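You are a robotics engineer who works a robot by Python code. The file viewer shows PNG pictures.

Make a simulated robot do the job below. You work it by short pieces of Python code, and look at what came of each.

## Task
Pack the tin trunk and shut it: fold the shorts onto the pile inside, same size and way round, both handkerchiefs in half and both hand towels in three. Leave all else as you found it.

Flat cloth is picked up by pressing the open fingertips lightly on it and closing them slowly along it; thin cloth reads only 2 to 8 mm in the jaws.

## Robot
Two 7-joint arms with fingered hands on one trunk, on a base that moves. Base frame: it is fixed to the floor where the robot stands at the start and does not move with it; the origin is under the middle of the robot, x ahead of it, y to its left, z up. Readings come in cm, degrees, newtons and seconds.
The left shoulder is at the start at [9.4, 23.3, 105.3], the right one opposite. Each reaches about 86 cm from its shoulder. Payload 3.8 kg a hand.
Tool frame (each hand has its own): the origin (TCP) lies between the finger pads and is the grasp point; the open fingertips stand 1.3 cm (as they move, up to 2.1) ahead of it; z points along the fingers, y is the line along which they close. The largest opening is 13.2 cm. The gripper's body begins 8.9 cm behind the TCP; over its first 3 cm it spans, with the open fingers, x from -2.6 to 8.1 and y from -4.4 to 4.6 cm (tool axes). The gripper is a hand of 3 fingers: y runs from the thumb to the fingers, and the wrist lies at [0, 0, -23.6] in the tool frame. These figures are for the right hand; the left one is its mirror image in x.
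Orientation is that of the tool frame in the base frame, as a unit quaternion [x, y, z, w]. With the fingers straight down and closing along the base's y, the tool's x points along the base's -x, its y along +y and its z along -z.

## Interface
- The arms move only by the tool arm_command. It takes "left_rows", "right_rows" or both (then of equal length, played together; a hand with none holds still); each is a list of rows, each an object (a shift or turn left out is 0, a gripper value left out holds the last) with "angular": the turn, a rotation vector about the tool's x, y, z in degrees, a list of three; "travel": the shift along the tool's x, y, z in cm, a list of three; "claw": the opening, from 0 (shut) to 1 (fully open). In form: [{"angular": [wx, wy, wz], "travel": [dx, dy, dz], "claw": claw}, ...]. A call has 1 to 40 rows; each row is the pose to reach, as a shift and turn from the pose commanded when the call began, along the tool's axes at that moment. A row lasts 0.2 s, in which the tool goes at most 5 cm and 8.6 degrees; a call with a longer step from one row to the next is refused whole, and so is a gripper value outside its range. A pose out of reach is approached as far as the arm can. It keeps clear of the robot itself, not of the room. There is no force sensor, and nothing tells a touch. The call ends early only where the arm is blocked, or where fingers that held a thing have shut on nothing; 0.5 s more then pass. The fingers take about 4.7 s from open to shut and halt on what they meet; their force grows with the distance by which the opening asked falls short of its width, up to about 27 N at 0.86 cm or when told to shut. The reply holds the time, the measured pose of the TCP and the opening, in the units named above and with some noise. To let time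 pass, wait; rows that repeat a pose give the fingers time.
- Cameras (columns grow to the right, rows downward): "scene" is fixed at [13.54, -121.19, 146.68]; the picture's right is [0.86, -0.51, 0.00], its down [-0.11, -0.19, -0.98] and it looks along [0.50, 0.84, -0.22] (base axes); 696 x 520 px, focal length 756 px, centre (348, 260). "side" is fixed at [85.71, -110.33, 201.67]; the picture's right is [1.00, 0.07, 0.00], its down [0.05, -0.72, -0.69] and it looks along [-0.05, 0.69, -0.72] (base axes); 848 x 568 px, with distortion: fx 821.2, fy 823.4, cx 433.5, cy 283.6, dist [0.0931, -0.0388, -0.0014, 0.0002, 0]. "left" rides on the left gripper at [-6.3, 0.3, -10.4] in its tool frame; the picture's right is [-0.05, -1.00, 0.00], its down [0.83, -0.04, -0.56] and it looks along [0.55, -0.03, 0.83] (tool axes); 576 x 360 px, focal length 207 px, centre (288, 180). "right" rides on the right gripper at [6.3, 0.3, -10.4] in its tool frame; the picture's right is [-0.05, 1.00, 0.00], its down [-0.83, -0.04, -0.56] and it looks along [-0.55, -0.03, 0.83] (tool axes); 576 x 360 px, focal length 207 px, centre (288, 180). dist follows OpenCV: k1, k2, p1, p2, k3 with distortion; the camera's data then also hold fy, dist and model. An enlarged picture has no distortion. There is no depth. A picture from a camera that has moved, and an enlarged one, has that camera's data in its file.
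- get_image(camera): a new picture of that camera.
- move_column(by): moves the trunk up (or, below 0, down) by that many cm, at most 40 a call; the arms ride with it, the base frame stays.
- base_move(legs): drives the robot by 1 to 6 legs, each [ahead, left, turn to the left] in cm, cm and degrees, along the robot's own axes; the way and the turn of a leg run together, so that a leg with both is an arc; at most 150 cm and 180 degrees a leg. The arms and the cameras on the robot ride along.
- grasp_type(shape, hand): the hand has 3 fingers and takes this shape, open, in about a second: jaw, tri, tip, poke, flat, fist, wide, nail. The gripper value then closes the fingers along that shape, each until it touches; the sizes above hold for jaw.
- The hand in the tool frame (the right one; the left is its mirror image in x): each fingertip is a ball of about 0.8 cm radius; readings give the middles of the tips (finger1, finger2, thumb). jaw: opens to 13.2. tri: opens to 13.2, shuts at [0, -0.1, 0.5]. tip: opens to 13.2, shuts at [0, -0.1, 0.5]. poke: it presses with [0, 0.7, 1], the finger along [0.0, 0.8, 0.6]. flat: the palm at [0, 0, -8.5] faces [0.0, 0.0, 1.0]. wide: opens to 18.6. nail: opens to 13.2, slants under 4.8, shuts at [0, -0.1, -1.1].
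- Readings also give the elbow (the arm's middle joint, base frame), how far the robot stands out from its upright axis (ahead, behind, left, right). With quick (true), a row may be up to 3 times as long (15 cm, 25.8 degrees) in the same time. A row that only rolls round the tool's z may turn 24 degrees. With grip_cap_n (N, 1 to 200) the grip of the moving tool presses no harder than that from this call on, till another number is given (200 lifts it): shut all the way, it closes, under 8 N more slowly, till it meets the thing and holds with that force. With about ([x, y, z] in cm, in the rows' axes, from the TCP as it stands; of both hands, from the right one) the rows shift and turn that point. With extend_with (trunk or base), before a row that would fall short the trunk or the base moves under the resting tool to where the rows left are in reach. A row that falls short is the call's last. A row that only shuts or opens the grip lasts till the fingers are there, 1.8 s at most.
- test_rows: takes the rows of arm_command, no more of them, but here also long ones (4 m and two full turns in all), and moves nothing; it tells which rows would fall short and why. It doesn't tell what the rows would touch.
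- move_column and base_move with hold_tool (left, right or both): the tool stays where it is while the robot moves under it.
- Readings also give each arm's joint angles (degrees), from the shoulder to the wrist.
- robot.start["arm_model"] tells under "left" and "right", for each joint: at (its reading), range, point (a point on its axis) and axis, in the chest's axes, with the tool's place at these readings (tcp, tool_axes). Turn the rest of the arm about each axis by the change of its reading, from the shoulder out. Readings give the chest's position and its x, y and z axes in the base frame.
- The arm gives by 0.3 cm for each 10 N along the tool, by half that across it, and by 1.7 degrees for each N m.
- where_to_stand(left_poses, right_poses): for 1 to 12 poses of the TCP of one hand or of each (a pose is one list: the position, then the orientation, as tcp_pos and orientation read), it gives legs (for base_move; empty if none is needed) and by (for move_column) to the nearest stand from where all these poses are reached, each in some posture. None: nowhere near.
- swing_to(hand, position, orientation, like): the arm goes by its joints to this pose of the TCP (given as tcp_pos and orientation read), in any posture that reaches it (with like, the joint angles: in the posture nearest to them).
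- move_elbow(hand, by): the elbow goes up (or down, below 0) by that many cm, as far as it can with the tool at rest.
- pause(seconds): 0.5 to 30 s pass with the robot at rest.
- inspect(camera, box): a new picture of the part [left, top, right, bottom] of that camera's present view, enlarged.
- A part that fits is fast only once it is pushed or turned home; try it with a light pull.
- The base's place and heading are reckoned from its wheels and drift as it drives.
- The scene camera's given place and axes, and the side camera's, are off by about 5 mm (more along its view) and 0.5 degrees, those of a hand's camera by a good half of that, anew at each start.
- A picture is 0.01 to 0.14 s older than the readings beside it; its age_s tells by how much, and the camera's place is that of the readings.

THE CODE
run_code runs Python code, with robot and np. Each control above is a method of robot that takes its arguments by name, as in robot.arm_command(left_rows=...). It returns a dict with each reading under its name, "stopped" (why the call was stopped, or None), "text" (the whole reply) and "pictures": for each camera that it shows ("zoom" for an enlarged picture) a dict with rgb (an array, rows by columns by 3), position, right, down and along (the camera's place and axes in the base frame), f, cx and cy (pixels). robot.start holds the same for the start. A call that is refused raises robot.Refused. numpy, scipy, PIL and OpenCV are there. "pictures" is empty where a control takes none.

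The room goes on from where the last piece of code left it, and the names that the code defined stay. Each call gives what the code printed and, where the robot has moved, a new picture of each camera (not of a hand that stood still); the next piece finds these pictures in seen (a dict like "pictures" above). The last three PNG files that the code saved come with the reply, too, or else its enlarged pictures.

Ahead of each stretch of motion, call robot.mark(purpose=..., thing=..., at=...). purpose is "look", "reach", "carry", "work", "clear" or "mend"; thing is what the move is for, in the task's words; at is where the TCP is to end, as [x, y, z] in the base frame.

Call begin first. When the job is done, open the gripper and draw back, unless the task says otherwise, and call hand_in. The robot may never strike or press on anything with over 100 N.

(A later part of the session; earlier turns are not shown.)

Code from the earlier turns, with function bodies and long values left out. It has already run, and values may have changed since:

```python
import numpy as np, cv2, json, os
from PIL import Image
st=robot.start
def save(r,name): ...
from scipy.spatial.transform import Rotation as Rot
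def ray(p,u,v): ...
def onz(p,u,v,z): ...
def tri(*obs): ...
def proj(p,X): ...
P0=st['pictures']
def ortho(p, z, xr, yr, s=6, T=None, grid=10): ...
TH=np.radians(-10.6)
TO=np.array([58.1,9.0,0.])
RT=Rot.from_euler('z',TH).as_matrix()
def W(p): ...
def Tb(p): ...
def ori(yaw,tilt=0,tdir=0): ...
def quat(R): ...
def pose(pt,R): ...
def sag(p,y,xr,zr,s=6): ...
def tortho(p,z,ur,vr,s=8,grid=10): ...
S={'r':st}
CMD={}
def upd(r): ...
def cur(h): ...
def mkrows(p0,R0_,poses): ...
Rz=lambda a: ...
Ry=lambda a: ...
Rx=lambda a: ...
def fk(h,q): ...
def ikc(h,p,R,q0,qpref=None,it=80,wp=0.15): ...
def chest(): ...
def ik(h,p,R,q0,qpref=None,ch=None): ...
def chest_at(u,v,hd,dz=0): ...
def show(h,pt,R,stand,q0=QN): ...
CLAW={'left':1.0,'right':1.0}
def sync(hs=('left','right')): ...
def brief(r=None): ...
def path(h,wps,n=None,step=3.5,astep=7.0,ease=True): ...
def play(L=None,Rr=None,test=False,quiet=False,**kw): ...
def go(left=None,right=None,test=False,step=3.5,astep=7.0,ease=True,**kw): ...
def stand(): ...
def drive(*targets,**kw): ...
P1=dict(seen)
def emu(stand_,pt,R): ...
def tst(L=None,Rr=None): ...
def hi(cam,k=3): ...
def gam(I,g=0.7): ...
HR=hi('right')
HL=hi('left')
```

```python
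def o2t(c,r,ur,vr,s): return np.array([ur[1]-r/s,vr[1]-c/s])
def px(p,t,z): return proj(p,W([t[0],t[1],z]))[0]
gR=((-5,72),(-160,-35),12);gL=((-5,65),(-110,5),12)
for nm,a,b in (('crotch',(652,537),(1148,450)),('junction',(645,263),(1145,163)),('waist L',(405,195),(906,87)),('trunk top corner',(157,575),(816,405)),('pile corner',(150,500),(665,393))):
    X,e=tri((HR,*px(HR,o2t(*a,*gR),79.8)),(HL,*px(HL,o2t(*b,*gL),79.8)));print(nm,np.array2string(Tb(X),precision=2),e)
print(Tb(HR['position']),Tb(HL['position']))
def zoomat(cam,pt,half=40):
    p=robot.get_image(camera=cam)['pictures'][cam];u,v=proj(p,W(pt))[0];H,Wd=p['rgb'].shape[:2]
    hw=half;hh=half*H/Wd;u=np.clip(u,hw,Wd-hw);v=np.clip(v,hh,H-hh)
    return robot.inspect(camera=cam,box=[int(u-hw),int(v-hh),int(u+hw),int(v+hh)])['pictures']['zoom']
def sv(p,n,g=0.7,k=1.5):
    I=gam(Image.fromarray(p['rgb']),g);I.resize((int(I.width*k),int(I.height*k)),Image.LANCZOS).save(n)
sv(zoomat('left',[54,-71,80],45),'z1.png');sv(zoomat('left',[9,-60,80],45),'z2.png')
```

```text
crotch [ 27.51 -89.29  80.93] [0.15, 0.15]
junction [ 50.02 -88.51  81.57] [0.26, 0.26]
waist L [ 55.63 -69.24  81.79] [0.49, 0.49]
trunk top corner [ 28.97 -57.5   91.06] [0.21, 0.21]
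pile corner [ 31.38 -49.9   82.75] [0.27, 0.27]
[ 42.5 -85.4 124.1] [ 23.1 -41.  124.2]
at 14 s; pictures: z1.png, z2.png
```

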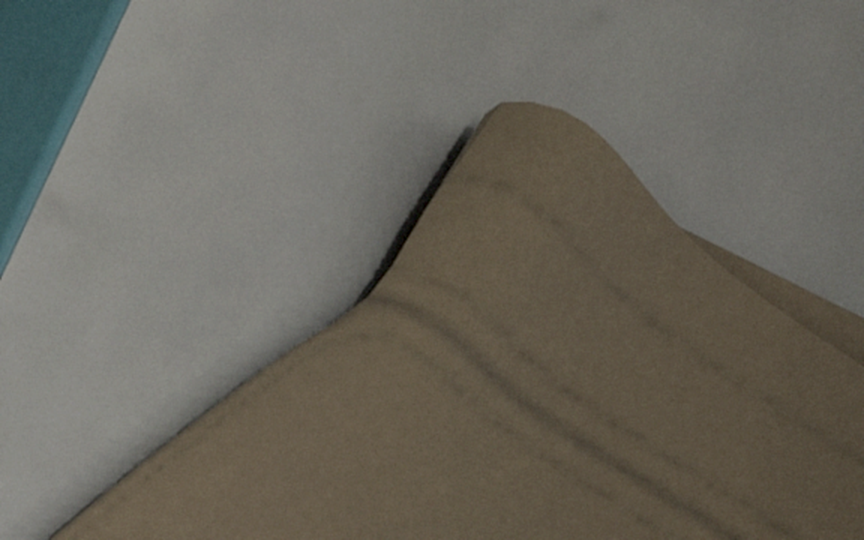

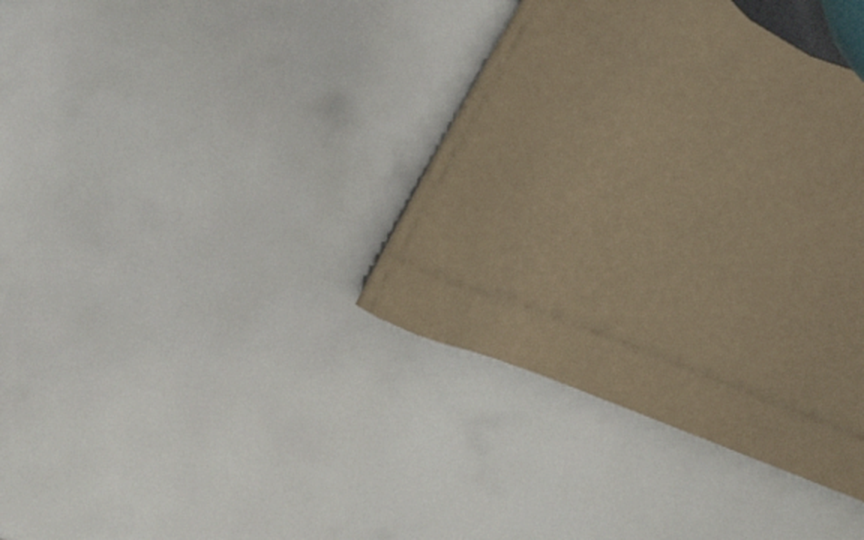

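```python
def rereg(seen_pt,true_pt,dth):
    global TH,TO,RT
    X=W([seen_pt[0],seen_pt[1],0]);TH=TH+np.radians(dth);RT=Rot.from_euler('z',TH).as_matrix()
    TO=X-RT@np.array([true_pt[0],true_pt[1],0.]);print('stand',stand())
wl=W([55.63,-69.24,81.8]);hl=W([*o2t(765,688,*gL),79.8]);hl=onz(HL,*proj(HL,hl)[0],80.5)
rereg([27.5,-89.3],[28.3,-90.0],1.4)
print(Tb(wl),Tb(hl))
WL=Tb(wl);HLc=Tb(hl)
lw=[([15,HLc[1]+3,97],ori(5,10),0.4),([HLc[0]+2.6,HLc[1]-1.9,86.5],ori(0),0.34)]
rw=[([48,-75,99],ori(185,15),0.5),([WL[0]-2.3,WL[1]-1.7,87.5],ori(180,5),0.36)]
go(lw,rw,test=True)
```

```text
stand [-16.4 -82.5  19.9]
[ 56.9 -70.6  81.8] [  9.5 -58.7  80.5]
every row is in reach
at 14 s; pictures: scene, side
```

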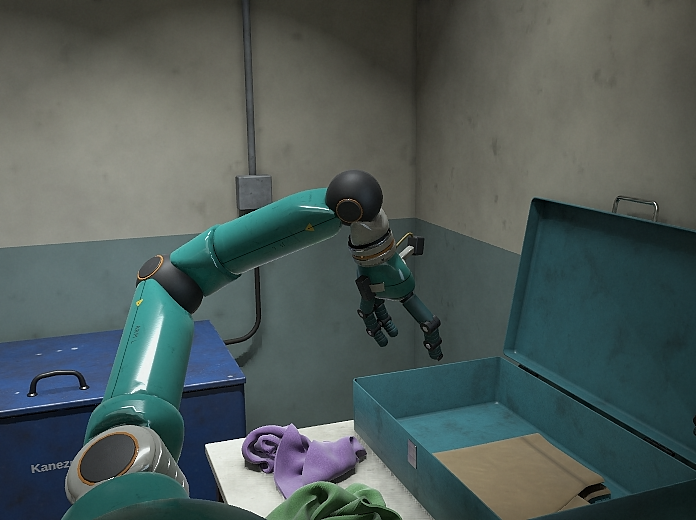

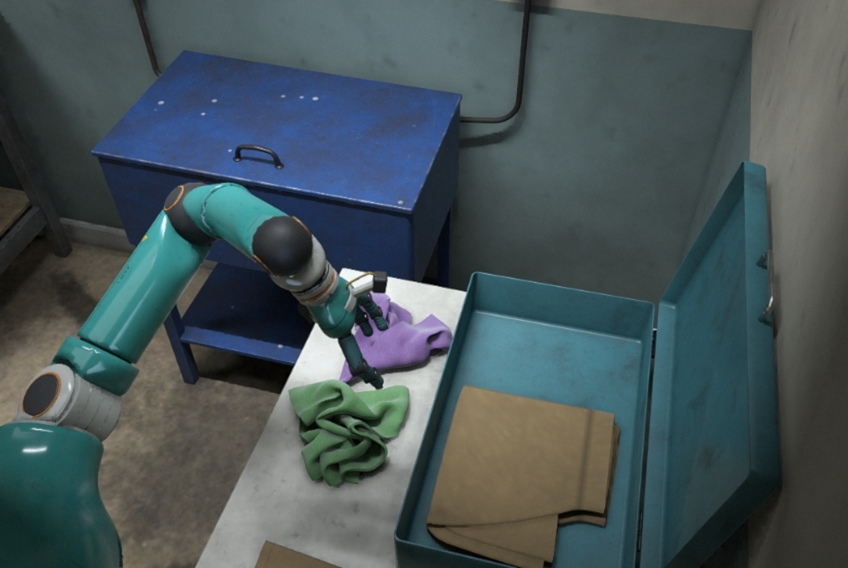

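```python
robot.mark(purpose='reach',thing='shorts',at=[float(x) for x in W(lw[-1][0])])
go(lw,rw)
print(S['r']['left_fingertips'],S['r']['right_fingertips'])
HR2=hi('right',2);HL2=hi('left',2)
gam(Image.fromarray(HR2['rgb'])).save('a.png');gam(Image.fromarray(HL2['rgb'])).save('b.png')
```

```text
left T [ 12.07 -60.61  86.46] err [ 0.   -0.01 -0.04] gap 4.58 q [128.1  66.3 -81.9 136.6 -76.3  80.9 -12.5]
right T [ 54.66 -72.39  87.43] err [ 0.05 -0.06 -0.07] gap 4.51 q [122.6  37.3 -78.3  40.1 -88.3  91.1 -40.5]
[[-1.14, 3.15, 0.47], [1.15, 3.0, 0.46], [0.02, -3.1, 0.4]] [[1.17, 3.06, 0.53], [-1.22, 3.1, 0.42], [0.02, -3.06, 0.38]]
at 17 s; pictures: scene, right, left, side, a.png, b.png
```

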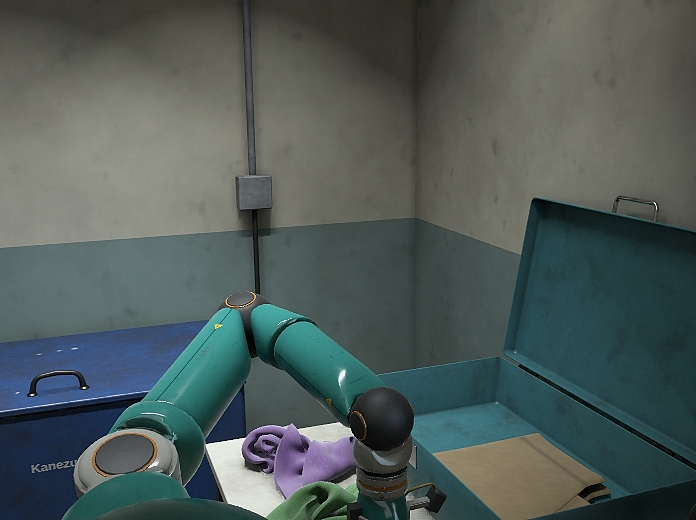

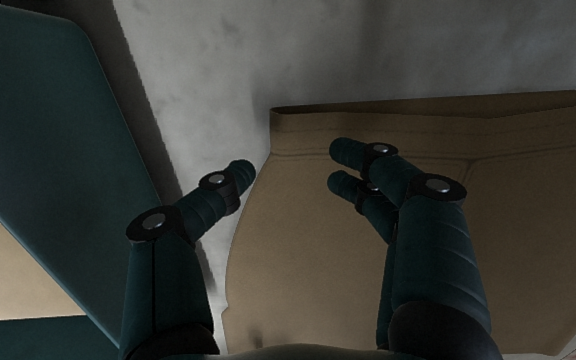

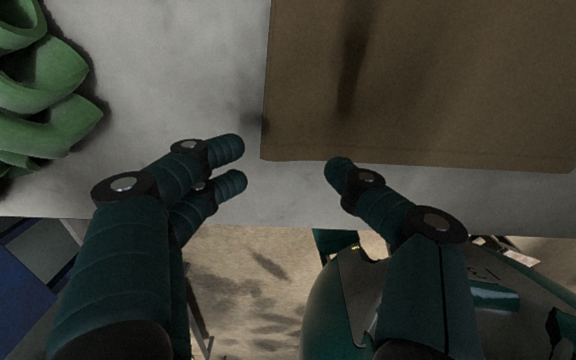

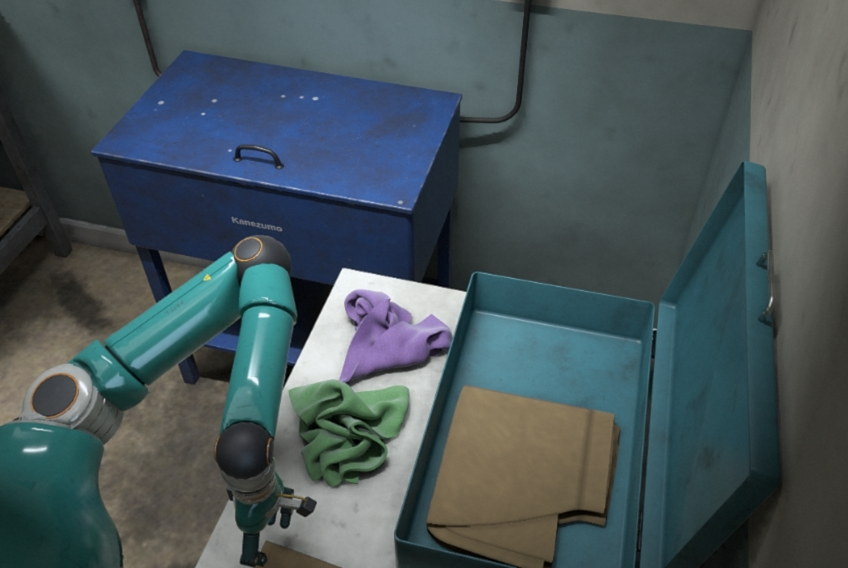

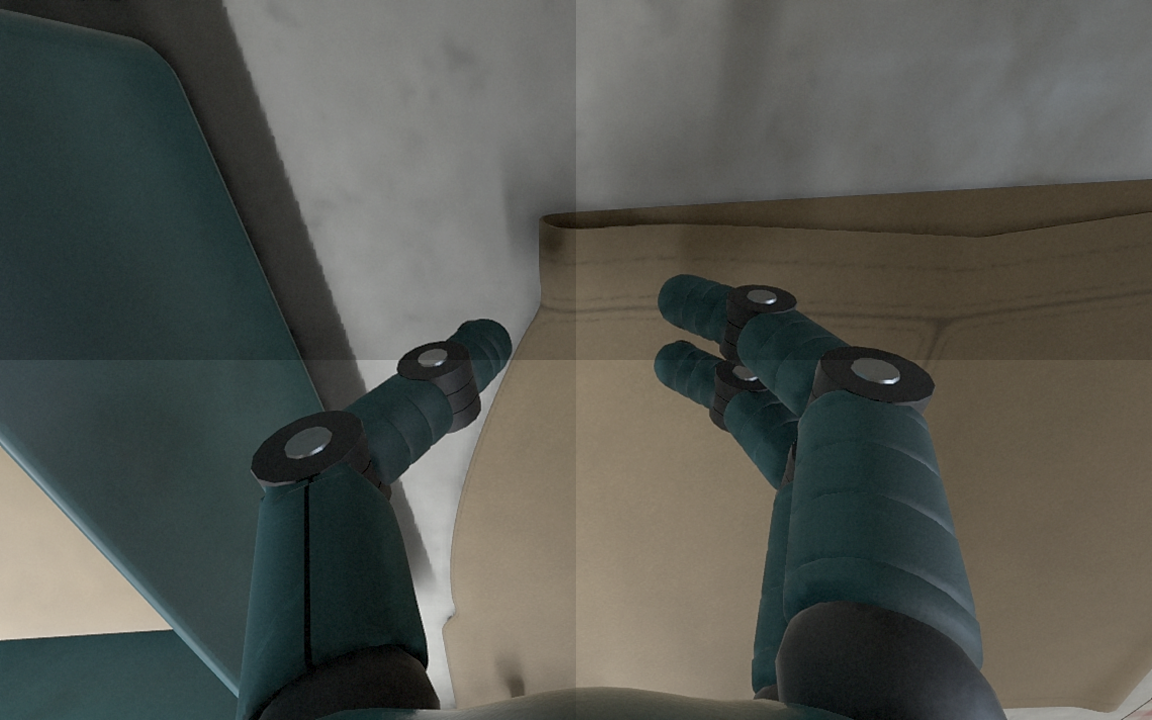

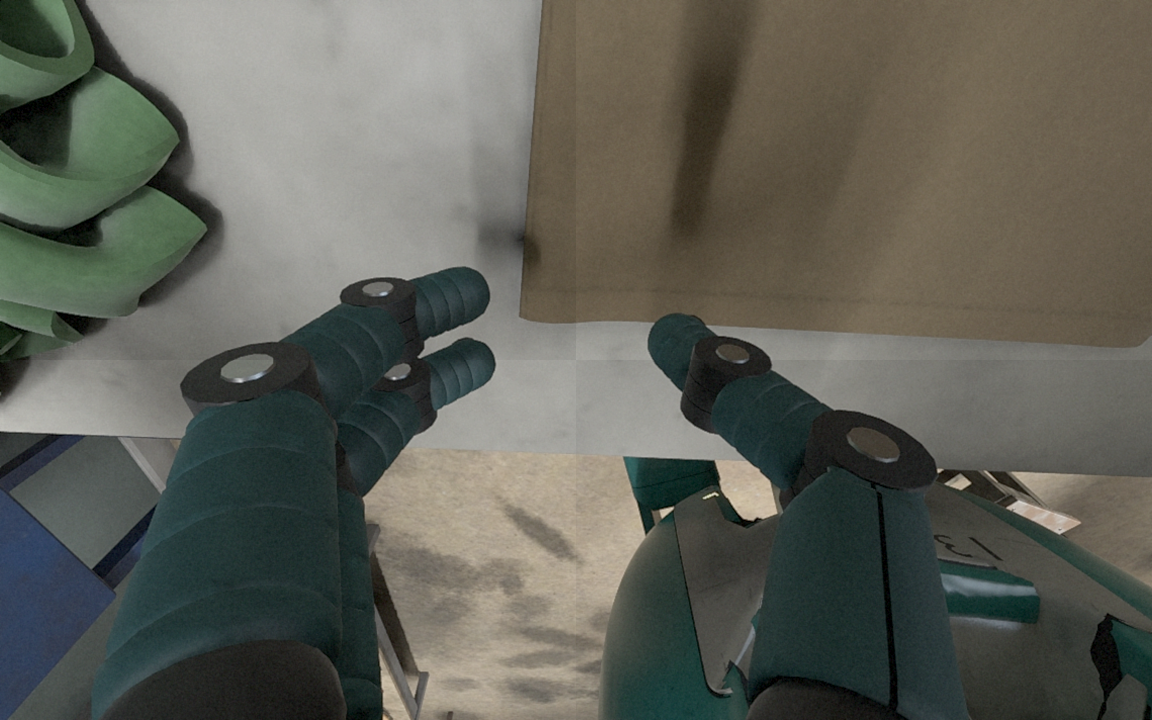

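```python
def T2(*obs):
    X,e=tri(*obs);print(np.array2string(Tb(X),precision=2),e);return Tb(X)
T2((HL,*proj(HL,hl)[0]),(HL2,520,317))
T2((HR,708,175),(HR2,540,218))
T2((HR,692,236),(HR2,541,305))
T2((HR,958,358),(HR2,941,325))
T2((HR,985,293),(HR2,980,236))
for z in(80,80.5): print(Tb(onz(HL2,520,317,z)),Tb(onz(HL2,1145,345,z)),Tb(onz(HL2,5,432,z)),Tb(onz(HL2,1150,476,z)))
```

```text
[  9.83 -58.38  81.2 ] [0.12, 0.12]
[ 56.88 -70.72  80.49] [0.19, 0.19]
[ 52.98 -70.44  80.11] [0.1, 0.1]
[ 50.72 -89.94  79.65] [0.1, 0.1]
[ 55.15 -90.24  79.63] [0.1, 0.1]
[  9.3 -58.2  80. ] [  9.4 -88.   80. ] [  0.6 -29.5  80. ] [  0.5 -95.9  80. ]
[  9.6 -58.3  80.5] [  9.7 -87.2  80.5] [  1.1 -30.4  80.5] [  1.1 -94.9  80.5]
at 17 s; pictures: none, as the robot has not moved
```

```python
robot.mark(purpose='reach',thing='shorts',at=[float(x) for x in W([12,-60.3,81.3])])
tg={'left':[12.0,-60.3,82.1],'right':[54.6,-72.3,81.9]}
Ro={'left':ori(0),'right':ori(180,3)}
go([(tg['left'],Ro['left'])],[(tg['right'],Ro['right'])],step=1.5)
def errz(h): return S['r'][h+'_tcp_pos'][2]-CMD[h][0][2]
print(S['r']['left_fingertips'],S['r']['right_fingertips'])
for k in range(3):
    todo={h:[(np.array(tg[h])-[0,0,0.45],Ro[h])] for h in tg if errz(h)<0.09}
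    if not todo:break
    for h in todo: tg[h][2]-=0.45
    go(todo.get('left'),todo.get('right'),step=0.3)
    print(S['r']['left_fingertips'],S['r']['right_fingertips'])
```

```text
left T [ 12.02 -60.32  82.13] err [ 0.02 -0.02  0.03] gap 4.55 q [124.2  65.2 -86.4 137.8 -84.1  77.5 -11. ]
right T [ 54.63 -72.37  81.82] err [ 0.03 -0.07 -0.08] gap 4.72 q [118.2  35.5 -78.6  38.4 -88.5  87.4 -41.5]
[[-1.14, 3.15, 0.47], [1.15, 3.0, 0.46], [0.02, -3.1, 0.4]] [[1.24, 3.24, 0.64], [-1.22, 3.23, 0.61], [0.0, -3.25, 0.34]]
left T [ 12.02 -60.31  81.63] err [ 0.02 -0.01 -0.02] gap 4.55 q [123.6  64.9 -86.8 137.8 -85.   77.3 -10.8]
right T [ 54.61 -72.33  81.43] err [ 0.01 -0.03 -0.02] gap 4.72 q [117.9  35.4 -78.6  38.4 -88.6  87.1 -41.5]
[[-1.14, 3.15, 0.47], [1.15, 3.0, 0.46], [0.02, -3.1, 0.4]] [[1.24, 3.24, 0.64], [-1.22, 3.23, 0.61], [0.0, -3.25, 0.34]]
left T [ 12.05 -60.34  81.55] err [ 0.05 -0.04  0.35] gap 4.48 q [123.2  65.1 -86.7 137.8 -85.3  76.9 -11.1]
right T [ 54.61 -72.37  81.05] err [ 0.01 -0.07  0.05] gap 4.69 q [117.5  35.1 -78.7  37.9 -88.7  86.7 -41.7]
[[-1.14, 3.15, 0.47], [1.15, 3.0, 0.46], [0.02, -3.1, 0.4]] [[1.24, 3.24, 0.64], [-1.22, 3.23, 0.61], [0.0, -3.25, 0.34]]
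left T [ 12.04 -60.33  81.57] err [ 0.04 -0.03  0.37] gap 4.44 q [123.2  65.2 -86.7 137.7 -85.3  76.8 -11.2]
right T [ 54.6  -72.35  80.87] err [ 0.   -0.05  0.32] gap 4.79 q [117.5  34.7 -78.8  37.3 -88.8  86.7 -42. ]
[[-1.14, 3.15, 0.47], [1.15, 3.0, 0.46], [0.02, -3.1, 0.4]] [[1.23, 3.19, 0.51], [-1.21, 3.24, 0.4], [0.0, -3.25, 0.34]]
at 21 s; pictures: scene, right, left, side
```

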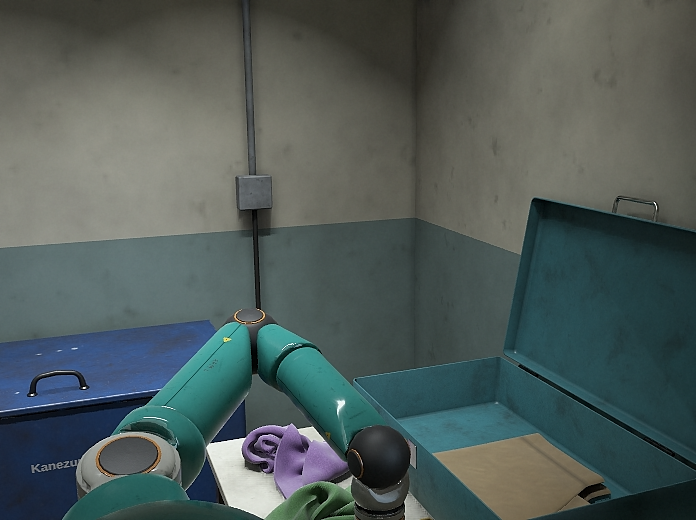

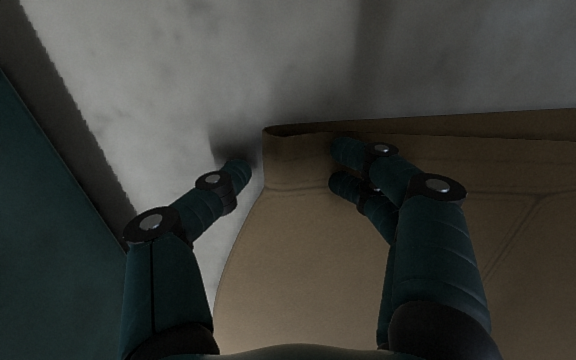

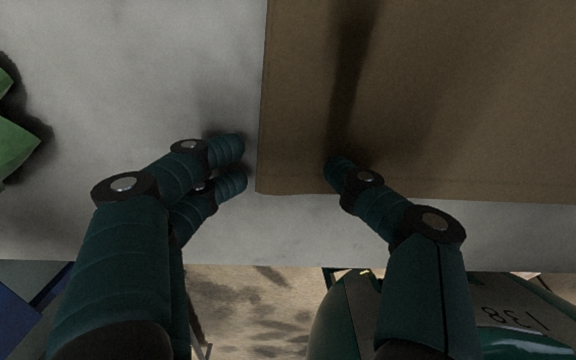

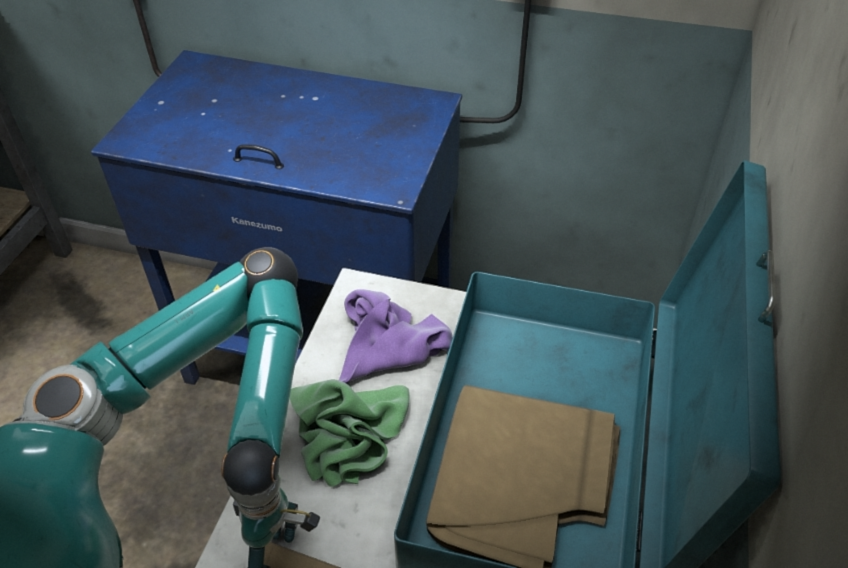

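```python
def pinch_seq(h,shift=(0,0,0),dz=0.0,rate=0.036,hold=3):
    p,R=CMD[h];c0=CLAW[h];cs=list(np.arange(c0-rate,0.085,-rate))+[0.0]
    out=[]
    for c in cs:
        f=min(1,(c0-c)/(c0-0.03));out.append((p+RT@np.array(shift,float)*f+[0,0,dz],R,float(c)))
    return out+[out[-1]]*hold
def pinch(**kw):
    s={h:pinch_seq(h,**a) for h,a in kw.items()};n=max(len(x) for x in s.values())
    for h in s: s[h]=s[h]+[s[h][-1]]*(n-len(s[h]))
    return play(s.get('left'),s.get('right'))
robot.mark(purpose='work',thing='shorts',at=[float(x) for x in W([12,-62,81.4])])
pinch(left=dict(shift=(0,-1.7,0),dz=0.17),right=dict(shift=(0,-1.7,0),dz=0.14))
print(S['r']['left_fingertips'],S['r']['right_fingertips'])
def zh(cam,box=(188,90,388,215)): return robot.inspect(camera=cam,box=list(box))['pictures']['zoom']
def both(n='a.png',box=(188,90,388,215)):
    gam(Image.fromarray(np.hstack([zh('left',box)['rgb'],zh('right',box)['rgb']])),0.6).save(n)
both()
```

```text
left T [ 12.03 -61.98  81.5 ] err [0.03 0.02 0.13] gap 0.88 q [123.8  61.3 -86.3 137.3 -85.4  77.5  -7.5]
right T [ 54.65 -73.95  80.85] err [0.05 0.05 0.16] gap 1.01 q [116.5  39.1 -78.5  43.6 -88.6  86.3 -40.1]
[[-1.18, 0.87, 0.35], [1.22, 0.8, 0.33], [0.02, -0.45, 0.05]] [[1.22, 0.9, 0.37], [-1.24, 1.02, 0.42], [-0.01, -0.49, 0.01]]
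at 23 s; pictures: scene, right, left, side, a.png
```

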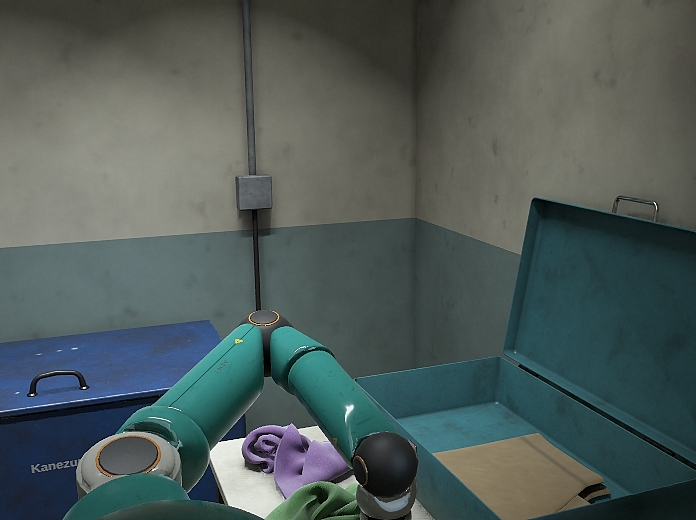

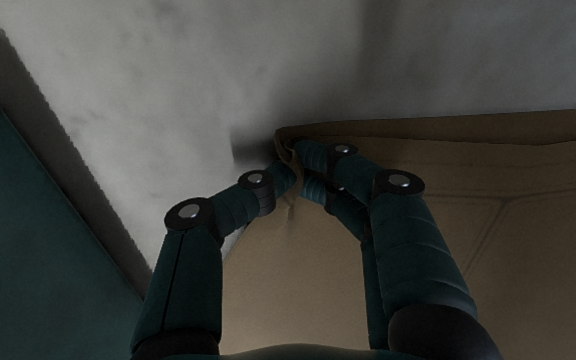

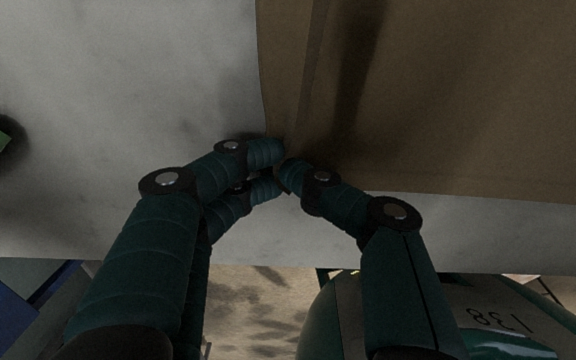

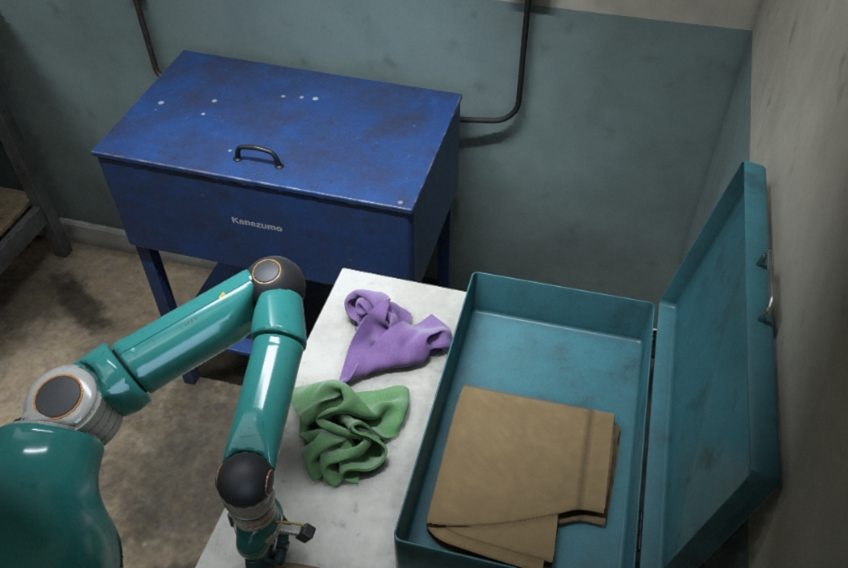

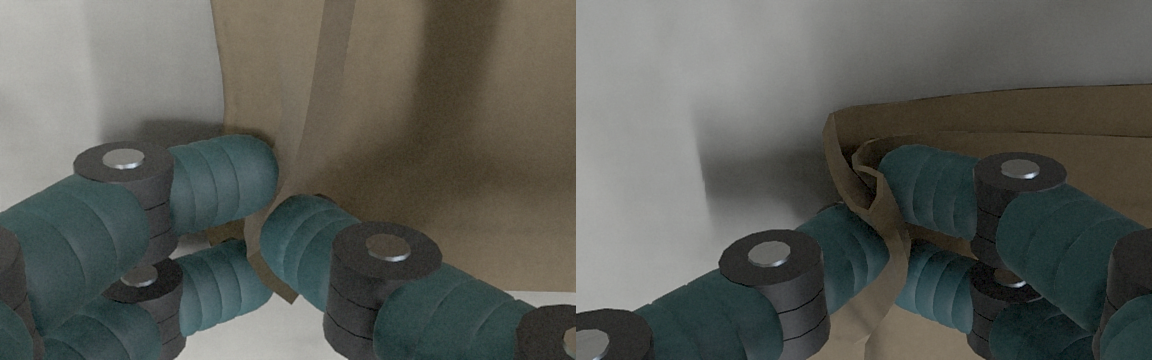

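```python
robot.mark(purpose='work',thing='shorts',at=[float(x) for x in W([12,-77,100])])
go([([12,-63,86],None),([12,-68,94],None),([12,-77,100.5],None)],[([54.6,-74.4,83.3],None),([54.6,-75.5,86.5],None),([54.6,-77.5,89.5],None)],step=2.2)
both()
```

```text
left T [ 12.04 -76.96 100.48] err [ 0.04  0.04 -0.02] gap 0.59 q [149.   39.4 -71.5 114.3 -55.9  88.5  -0.5]
right T [ 54.66 -77.48  89.48] err [ 0.06  0.02 -0.02] gap 0.8 q [122.2  46.5 -76.8  48.8 -86.5  94.2 -40.7]
at 26 s; pictures: scene, right, left, side, a.png
```

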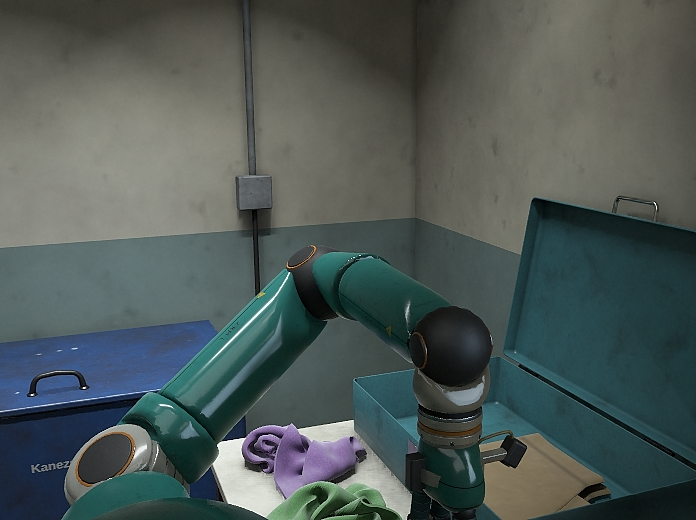

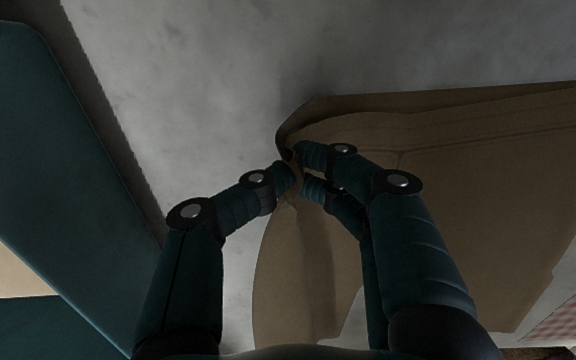

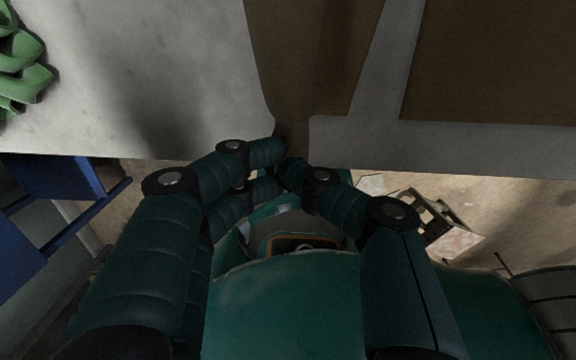

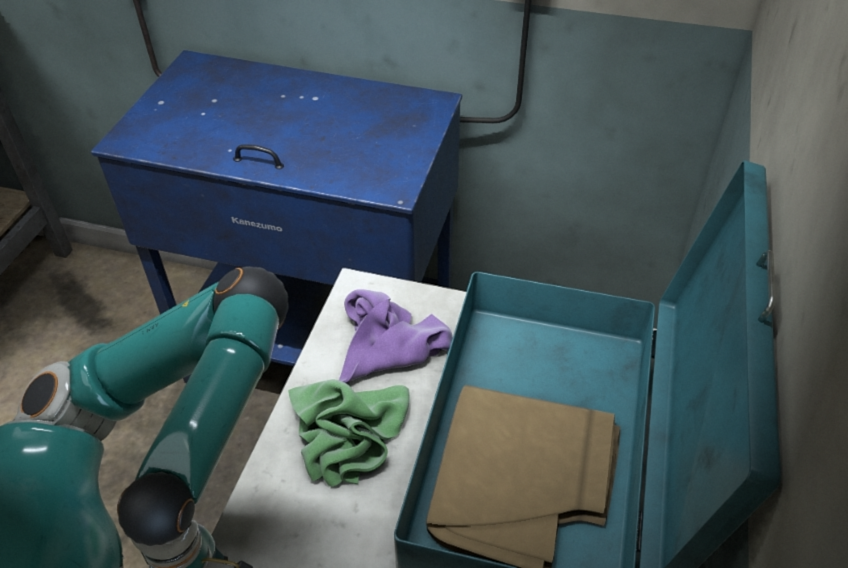

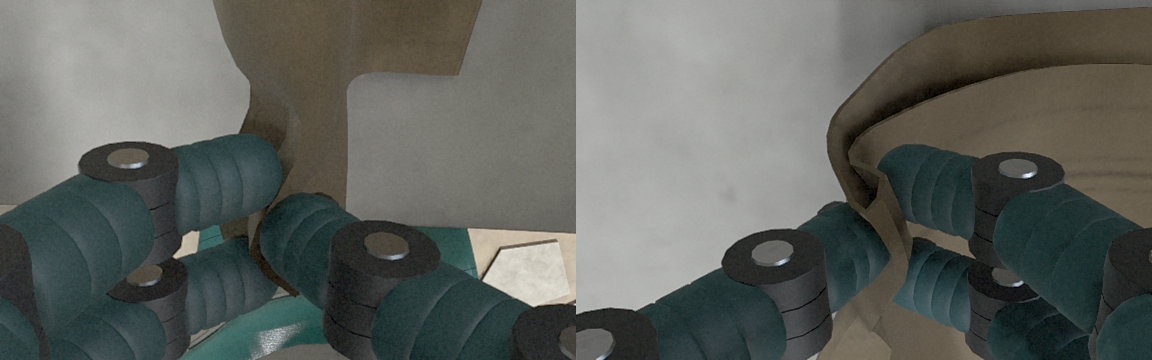

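```python
robot.mark(purpose='work',thing='shorts',at=[float(x) for x in W([12,-102,100])])
u,v,a=stand();drive((u,v-25,a));brief()
HR3=hi('right',2);HL3=hi('left',2)
gam(tortho(HR3,79.8,(0,65),(-135,-65),12),0.6).save('a.png');gam(tortho(HL3,80.3,(-5,45),(-135,-65),12),0.6).save('b.png')
```

```text
stand [ -17.  -107.4   20.3] None
left T [  12.09 -101.28  100.49] err [0. 0. 0.] gap 0.59 q [149.   39.5 -71.5 114.3 -55.9  88.5  -0.5]
right T [  54.71 -101.59   89.48] err [0. 0. 0.] gap 0.8 q [122.1  46.5 -76.8  48.9 -86.5  94.2 -40.7]
at 29 s; pictures: scene, right, left, side, a.png, b.png
```

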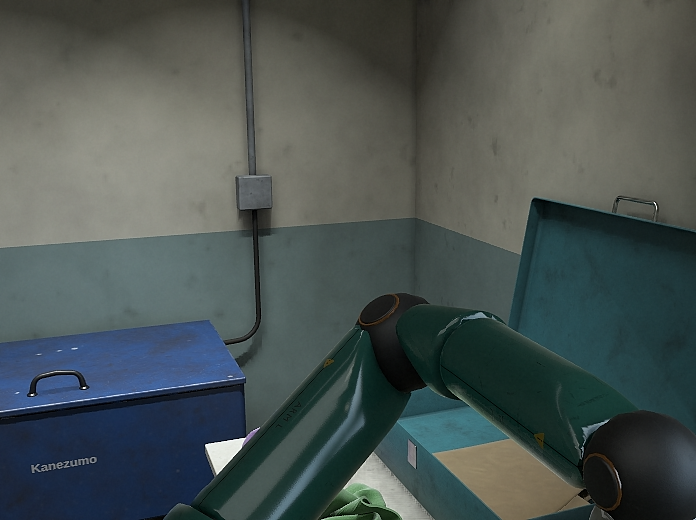

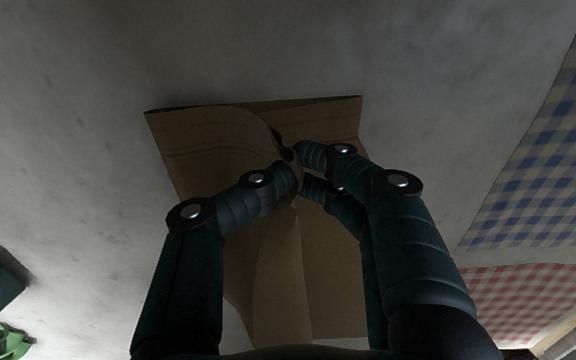

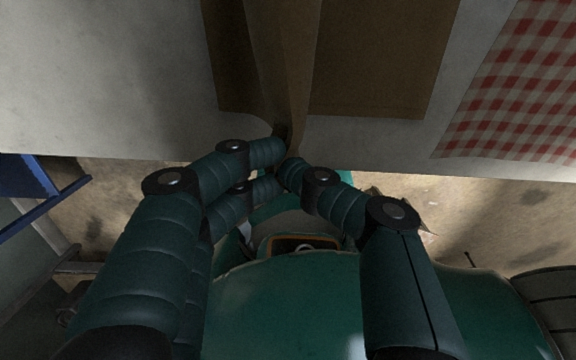

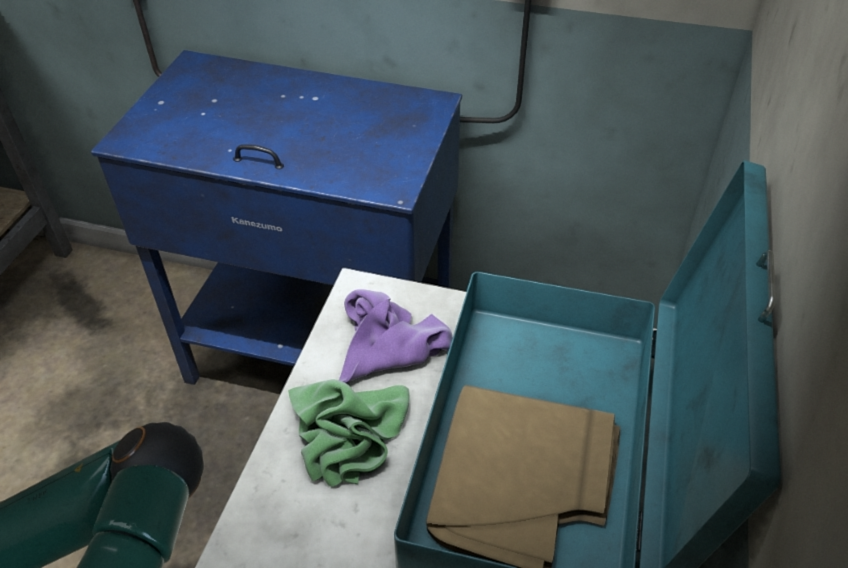

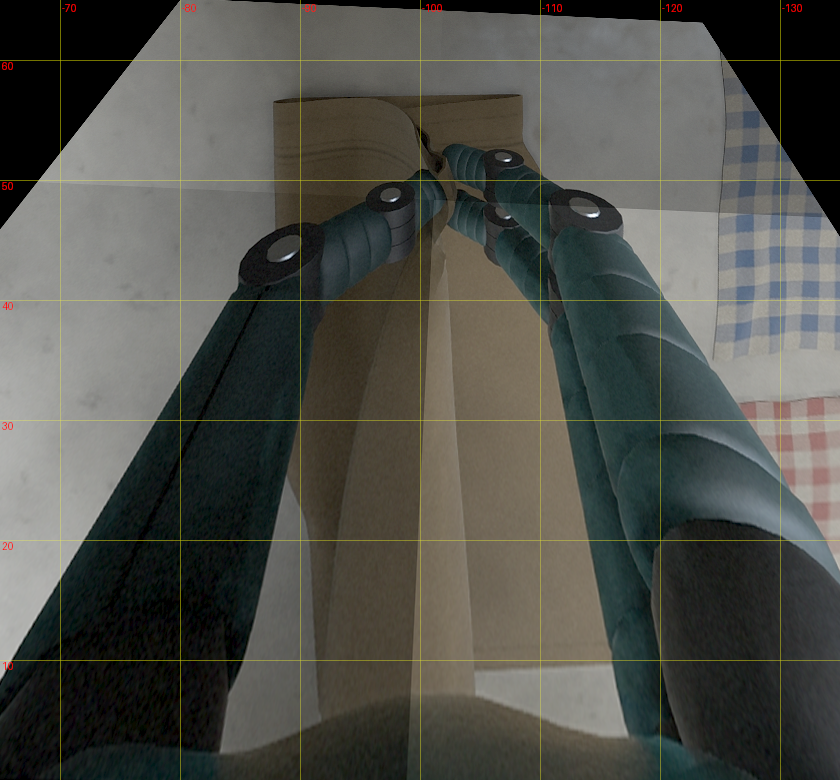

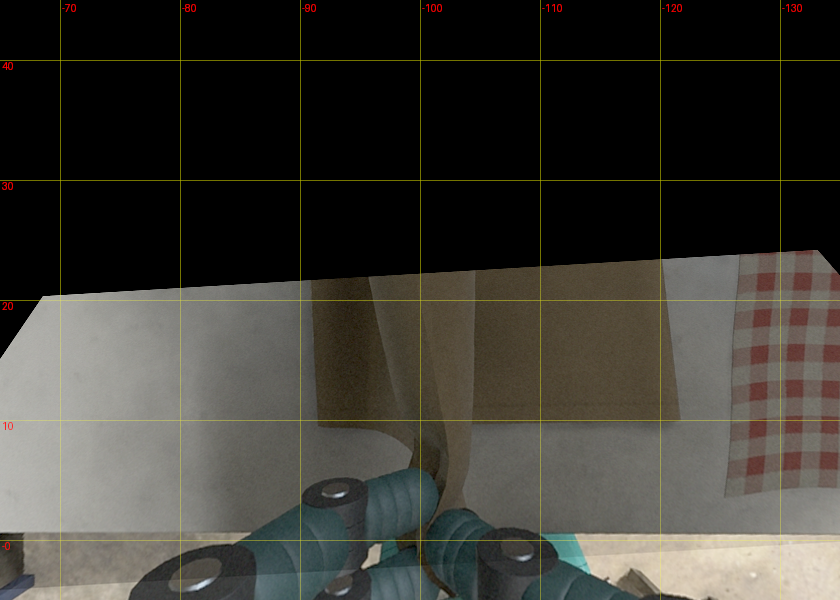

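```python
robot.mark(purpose='work',thing='shorts',at=[float(x) for x in W([12.3,-117.5,82.8])])
lw=[([12.2,-110,95.5],None),([12.3,-116,88],None),([12.3,-117.6,82.9],None)]
rw=[([54.7,-103.6,87.3],None),([54.7,-105,84.6],None),([54.7,-105.3,82.5],None)]
r=go(lw,rw,step=2.2,test=True)
if 'every row' in r['text']:
    go(lw,rw,step=2.2)
    HR3=hi('right',2);HL3=hi('left',2)
    gam(tortho(HR3,80.2,(25,65),(-125,-80),16),0.6).save('a.png');gam(tortho(HL3,80.8,(-5,25),(-135,-85),16),0.6).save('b.png');both('c.png')
```

```text
every row is in reach
left T [  12.27 -117.66   82.87] err [-0.03 -0.06 -0.03] gap 0.59 q [144.4   4.5 -86.3  97.5 -72.7  71.4  10. ]
right T [  54.65 -105.35   82.48] err [-0.05 -0.05 -0.02] gap 0.8 q [114.2  52.9 -77.1  59.  -87.9  87.3 -38.6]
at 32 s; pictures: scene, right, left, side, a.png, b.png, c.png
```

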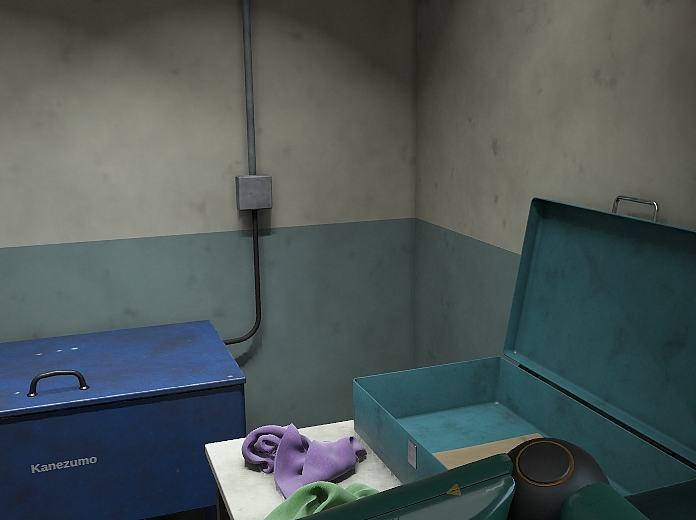

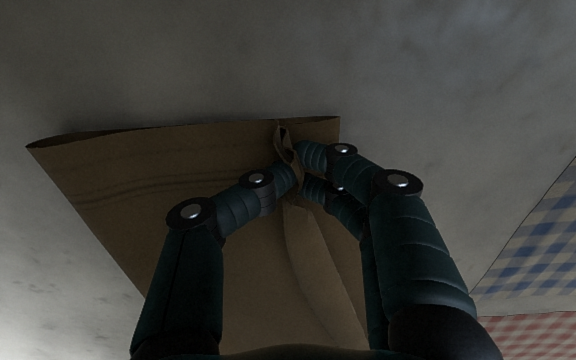

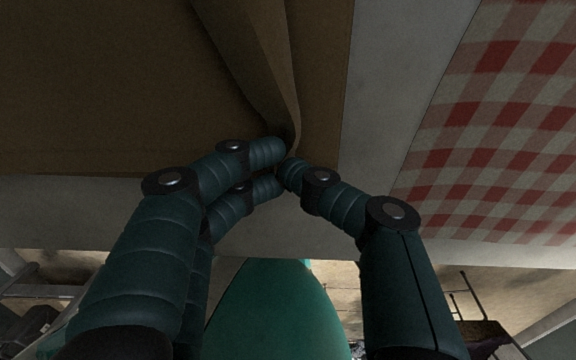

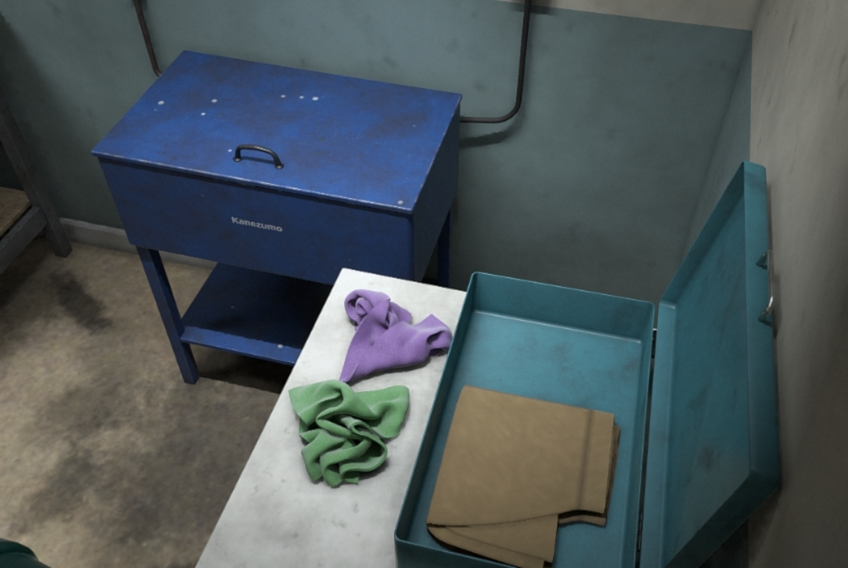

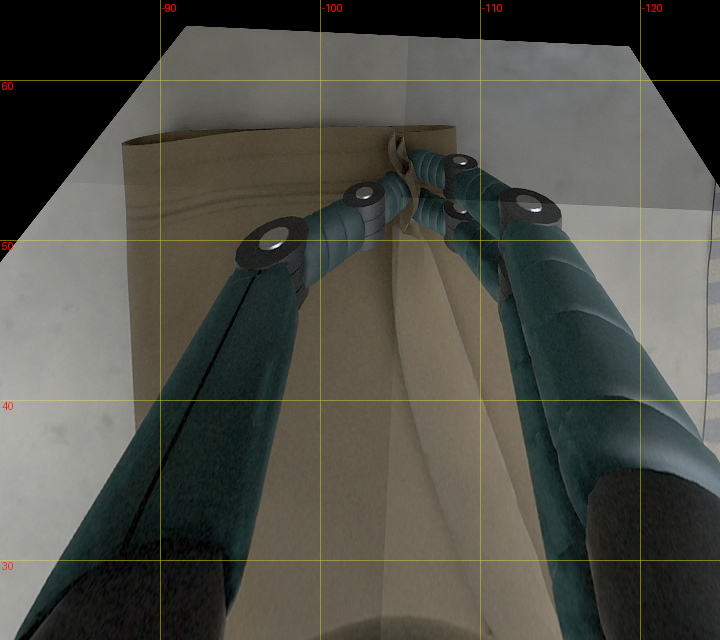

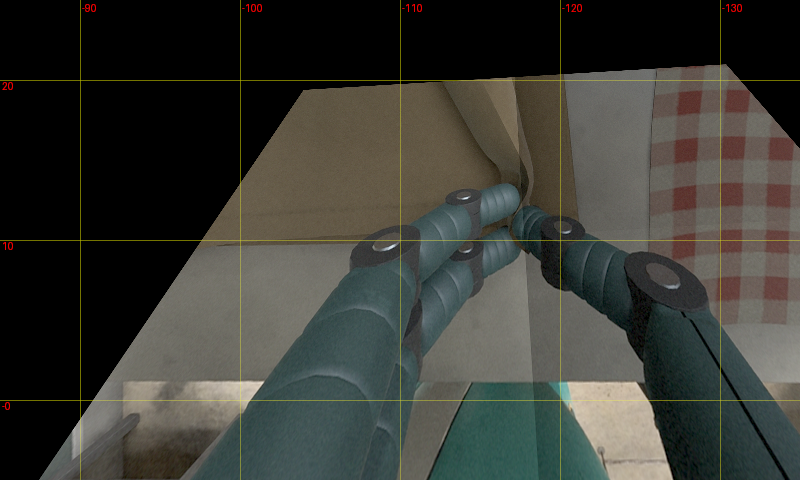

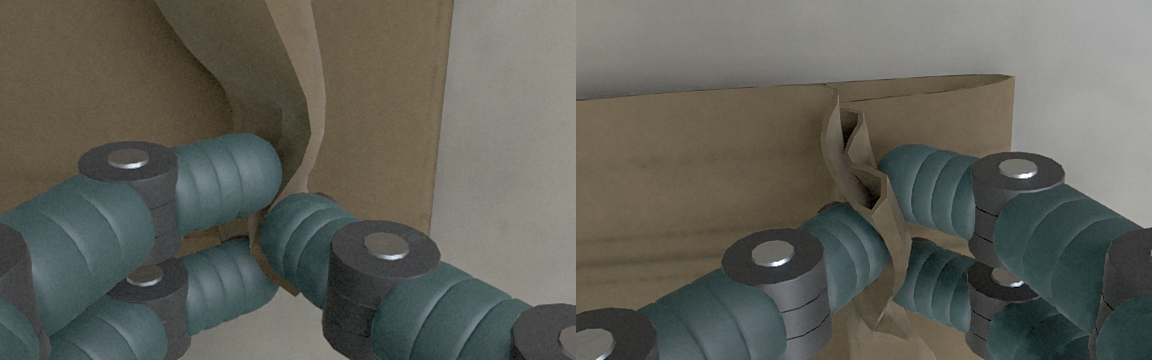

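```python
def seq(h,pts):
    return [(W(p),R if R is not None else CMD[h][1],c) for p,R,c in pts]
L=seq('left',[([12.3,-118.1,82.6],None,0),([12.3,-118.5,82.3],None,0),([12.3,-118.7,82.25],None,0.11),([12.3,-119.2,82.25],None,0.15),([12.3,-120,82.2],None,0.15),([12.3,-120.9,82.2],None,0.15),([12.3,-121.8,82.2],None,0.15),([12.3,-122.7,82.2],None,0.15),([12.3,-123.5,82.4],None,0.15),([12.3,-124,83.4],None,0.15),([12.5,-124,85.5],None,0.15)])
Rr=seq('right',[([54.6,-106,82.2],None,0),([54.6,-106.5,82.0],None,0),([54.6,-106.7,81.9],None,0.11),([54.6,-107.2,81.9],None,0.15),([54.6,-107.8,81.9],None,0.15),([54.6,-108.5,81.9],None,0.15),([54.6,-109.2,81.9],None,0.15),([54.6,-109.9,82.0],None,0.15),([54.6,-110.6,82.3],None,0.15),([54.6,-111,83.4],None,0.15),([54.6,-111,85.5],None,0.15)])
r=play(L,Rr,test=True)
if 'every row' in r['text']:
    robot.mark(purpose='work',thing='shorts',at=[float(x) for x in L[-1][0]])
    play(L,Rr)
    robot.mark(purpose='clear',thing='shorts',at=[float(x) for x in W([20,-108,102])])
    go([([15,-119,94],None,0.3),([22,-106,103],ori(20,15),0.5)],[([52,-113,93],None,0.3),([46,-122,103],ori(170,20),0.5)])
    HR3=hi('right',2);HL3=hi('left',2)
    gam(tortho(HR3,80.2,(0,65),(-135,-80),14),0.6).save('a.png');gam(tortho(HL3,80.6,(-5,50),(-135,-80),14),0.6).save('b.png')
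```

```text
left hand would fall short: row 4, 5, 6, 7, 8, 9, 10, 11 (row 4: the arm would meet the other arm; short by 0.6 cm and 0.0 degrees; the last pose is in reach with the trunk moved by 10.0 cm; with extend_with the robot looks for a place from which the rows are in reach)
at 32 s; pictures: scene, side
```

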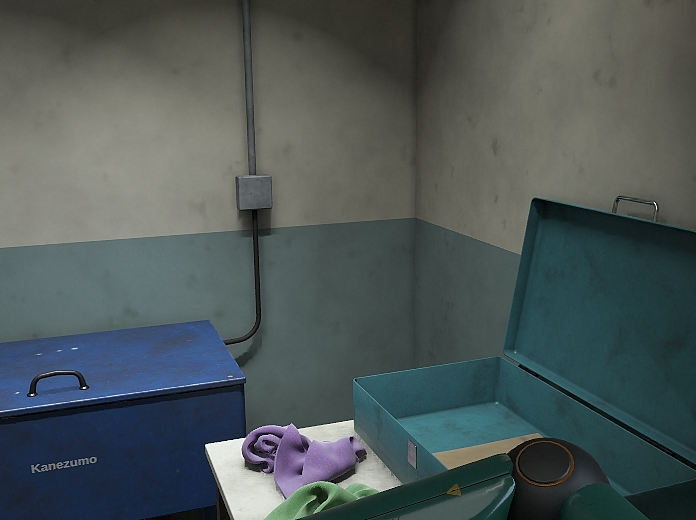

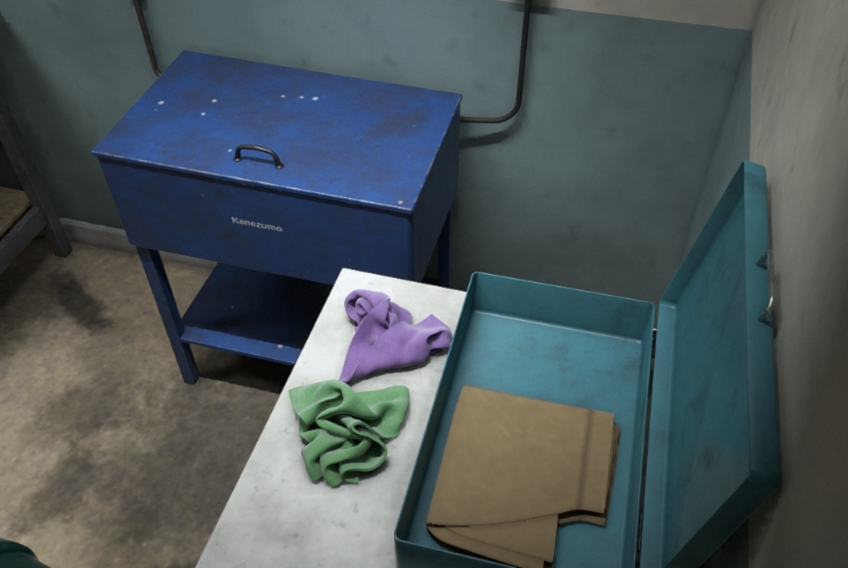

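```python
def lt(v,z,c,u=12.3):
    t=max(0,np.degrees(np.arcsin((-v-117.4)/23.6)));half=(c*13.2+1.6)/2
    return ([u,v,z+half*np.sin(np.radians(t))],ori(0,t,-90),c)
L=seq('left',[lt(-118.1,82.6,0),lt(-118.5,82.3,0),lt(-118.7,82.25,.11),lt(-119.2,82.25,.15),lt(-120,82.2,.15),lt(-120.9,82.2,.15),lt(-121.8,82.2,.15),lt(-122.7,82.2,.15),lt(-123.5,82.4,.15),lt(-124,83.4,.15),lt(-124,85.5,.15)])
r=play(L,Rr,test=True)
if 'every row' in r['text']:
    robot.mark(purpose='work',thing='shorts',at=[float(x) for x in L[-1][0]])
    play(L,Rr)
    robot.mark(purpose='clear',thing='shorts',at=[float(x) for x in W([22,-100,103])])
    go([([15,-117,94],ori(5,10,-45),0.3),([22,-98,103],ori(30,15),0.5)],[([52,-113,93],None,0.3),([46,-120,103],ori(170,20),0.5)])
    HR3=hi('right',2);HL3=hi('left',2)
    gam(tortho(HR3,80.2,(0,65),(-135,-80),14),0.6).save('a.png');gam(tortho(HL3,80.6,(-5,50),(-135,-80),14),0.6).save('b.png')
```

```text
every row is in reach
left T [  12.25 -124.12   86.01] err [-0.05 -0.12  0.01] gap 1.99 q [142.7   5.4 -81.4  97.5 -77.2  61.1  11.4]
right T [  54.6  -111.07   85.49] err [ 0.   -0.07 -0.01] gap 1.96 q [114.3  62.4 -75.5  66.3 -86.6  89.9 -40.4]
left T [ 21.97 -98.   102.99] err [-0.03  0.   -0.01] gap 6.51 q [153.7  45.1 -79.8 109.2 -67.7  84.3  17.5]
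right T [  45.96 -120.1   103.  ] err [-0.04 -0.1   0.  ] gap 6.54 q [127.2  90.5 -68.4 103.8 -86.4  98.9 -17.2]
at 38 s; pictures: scene, right, left, side, a.png, b.png
```

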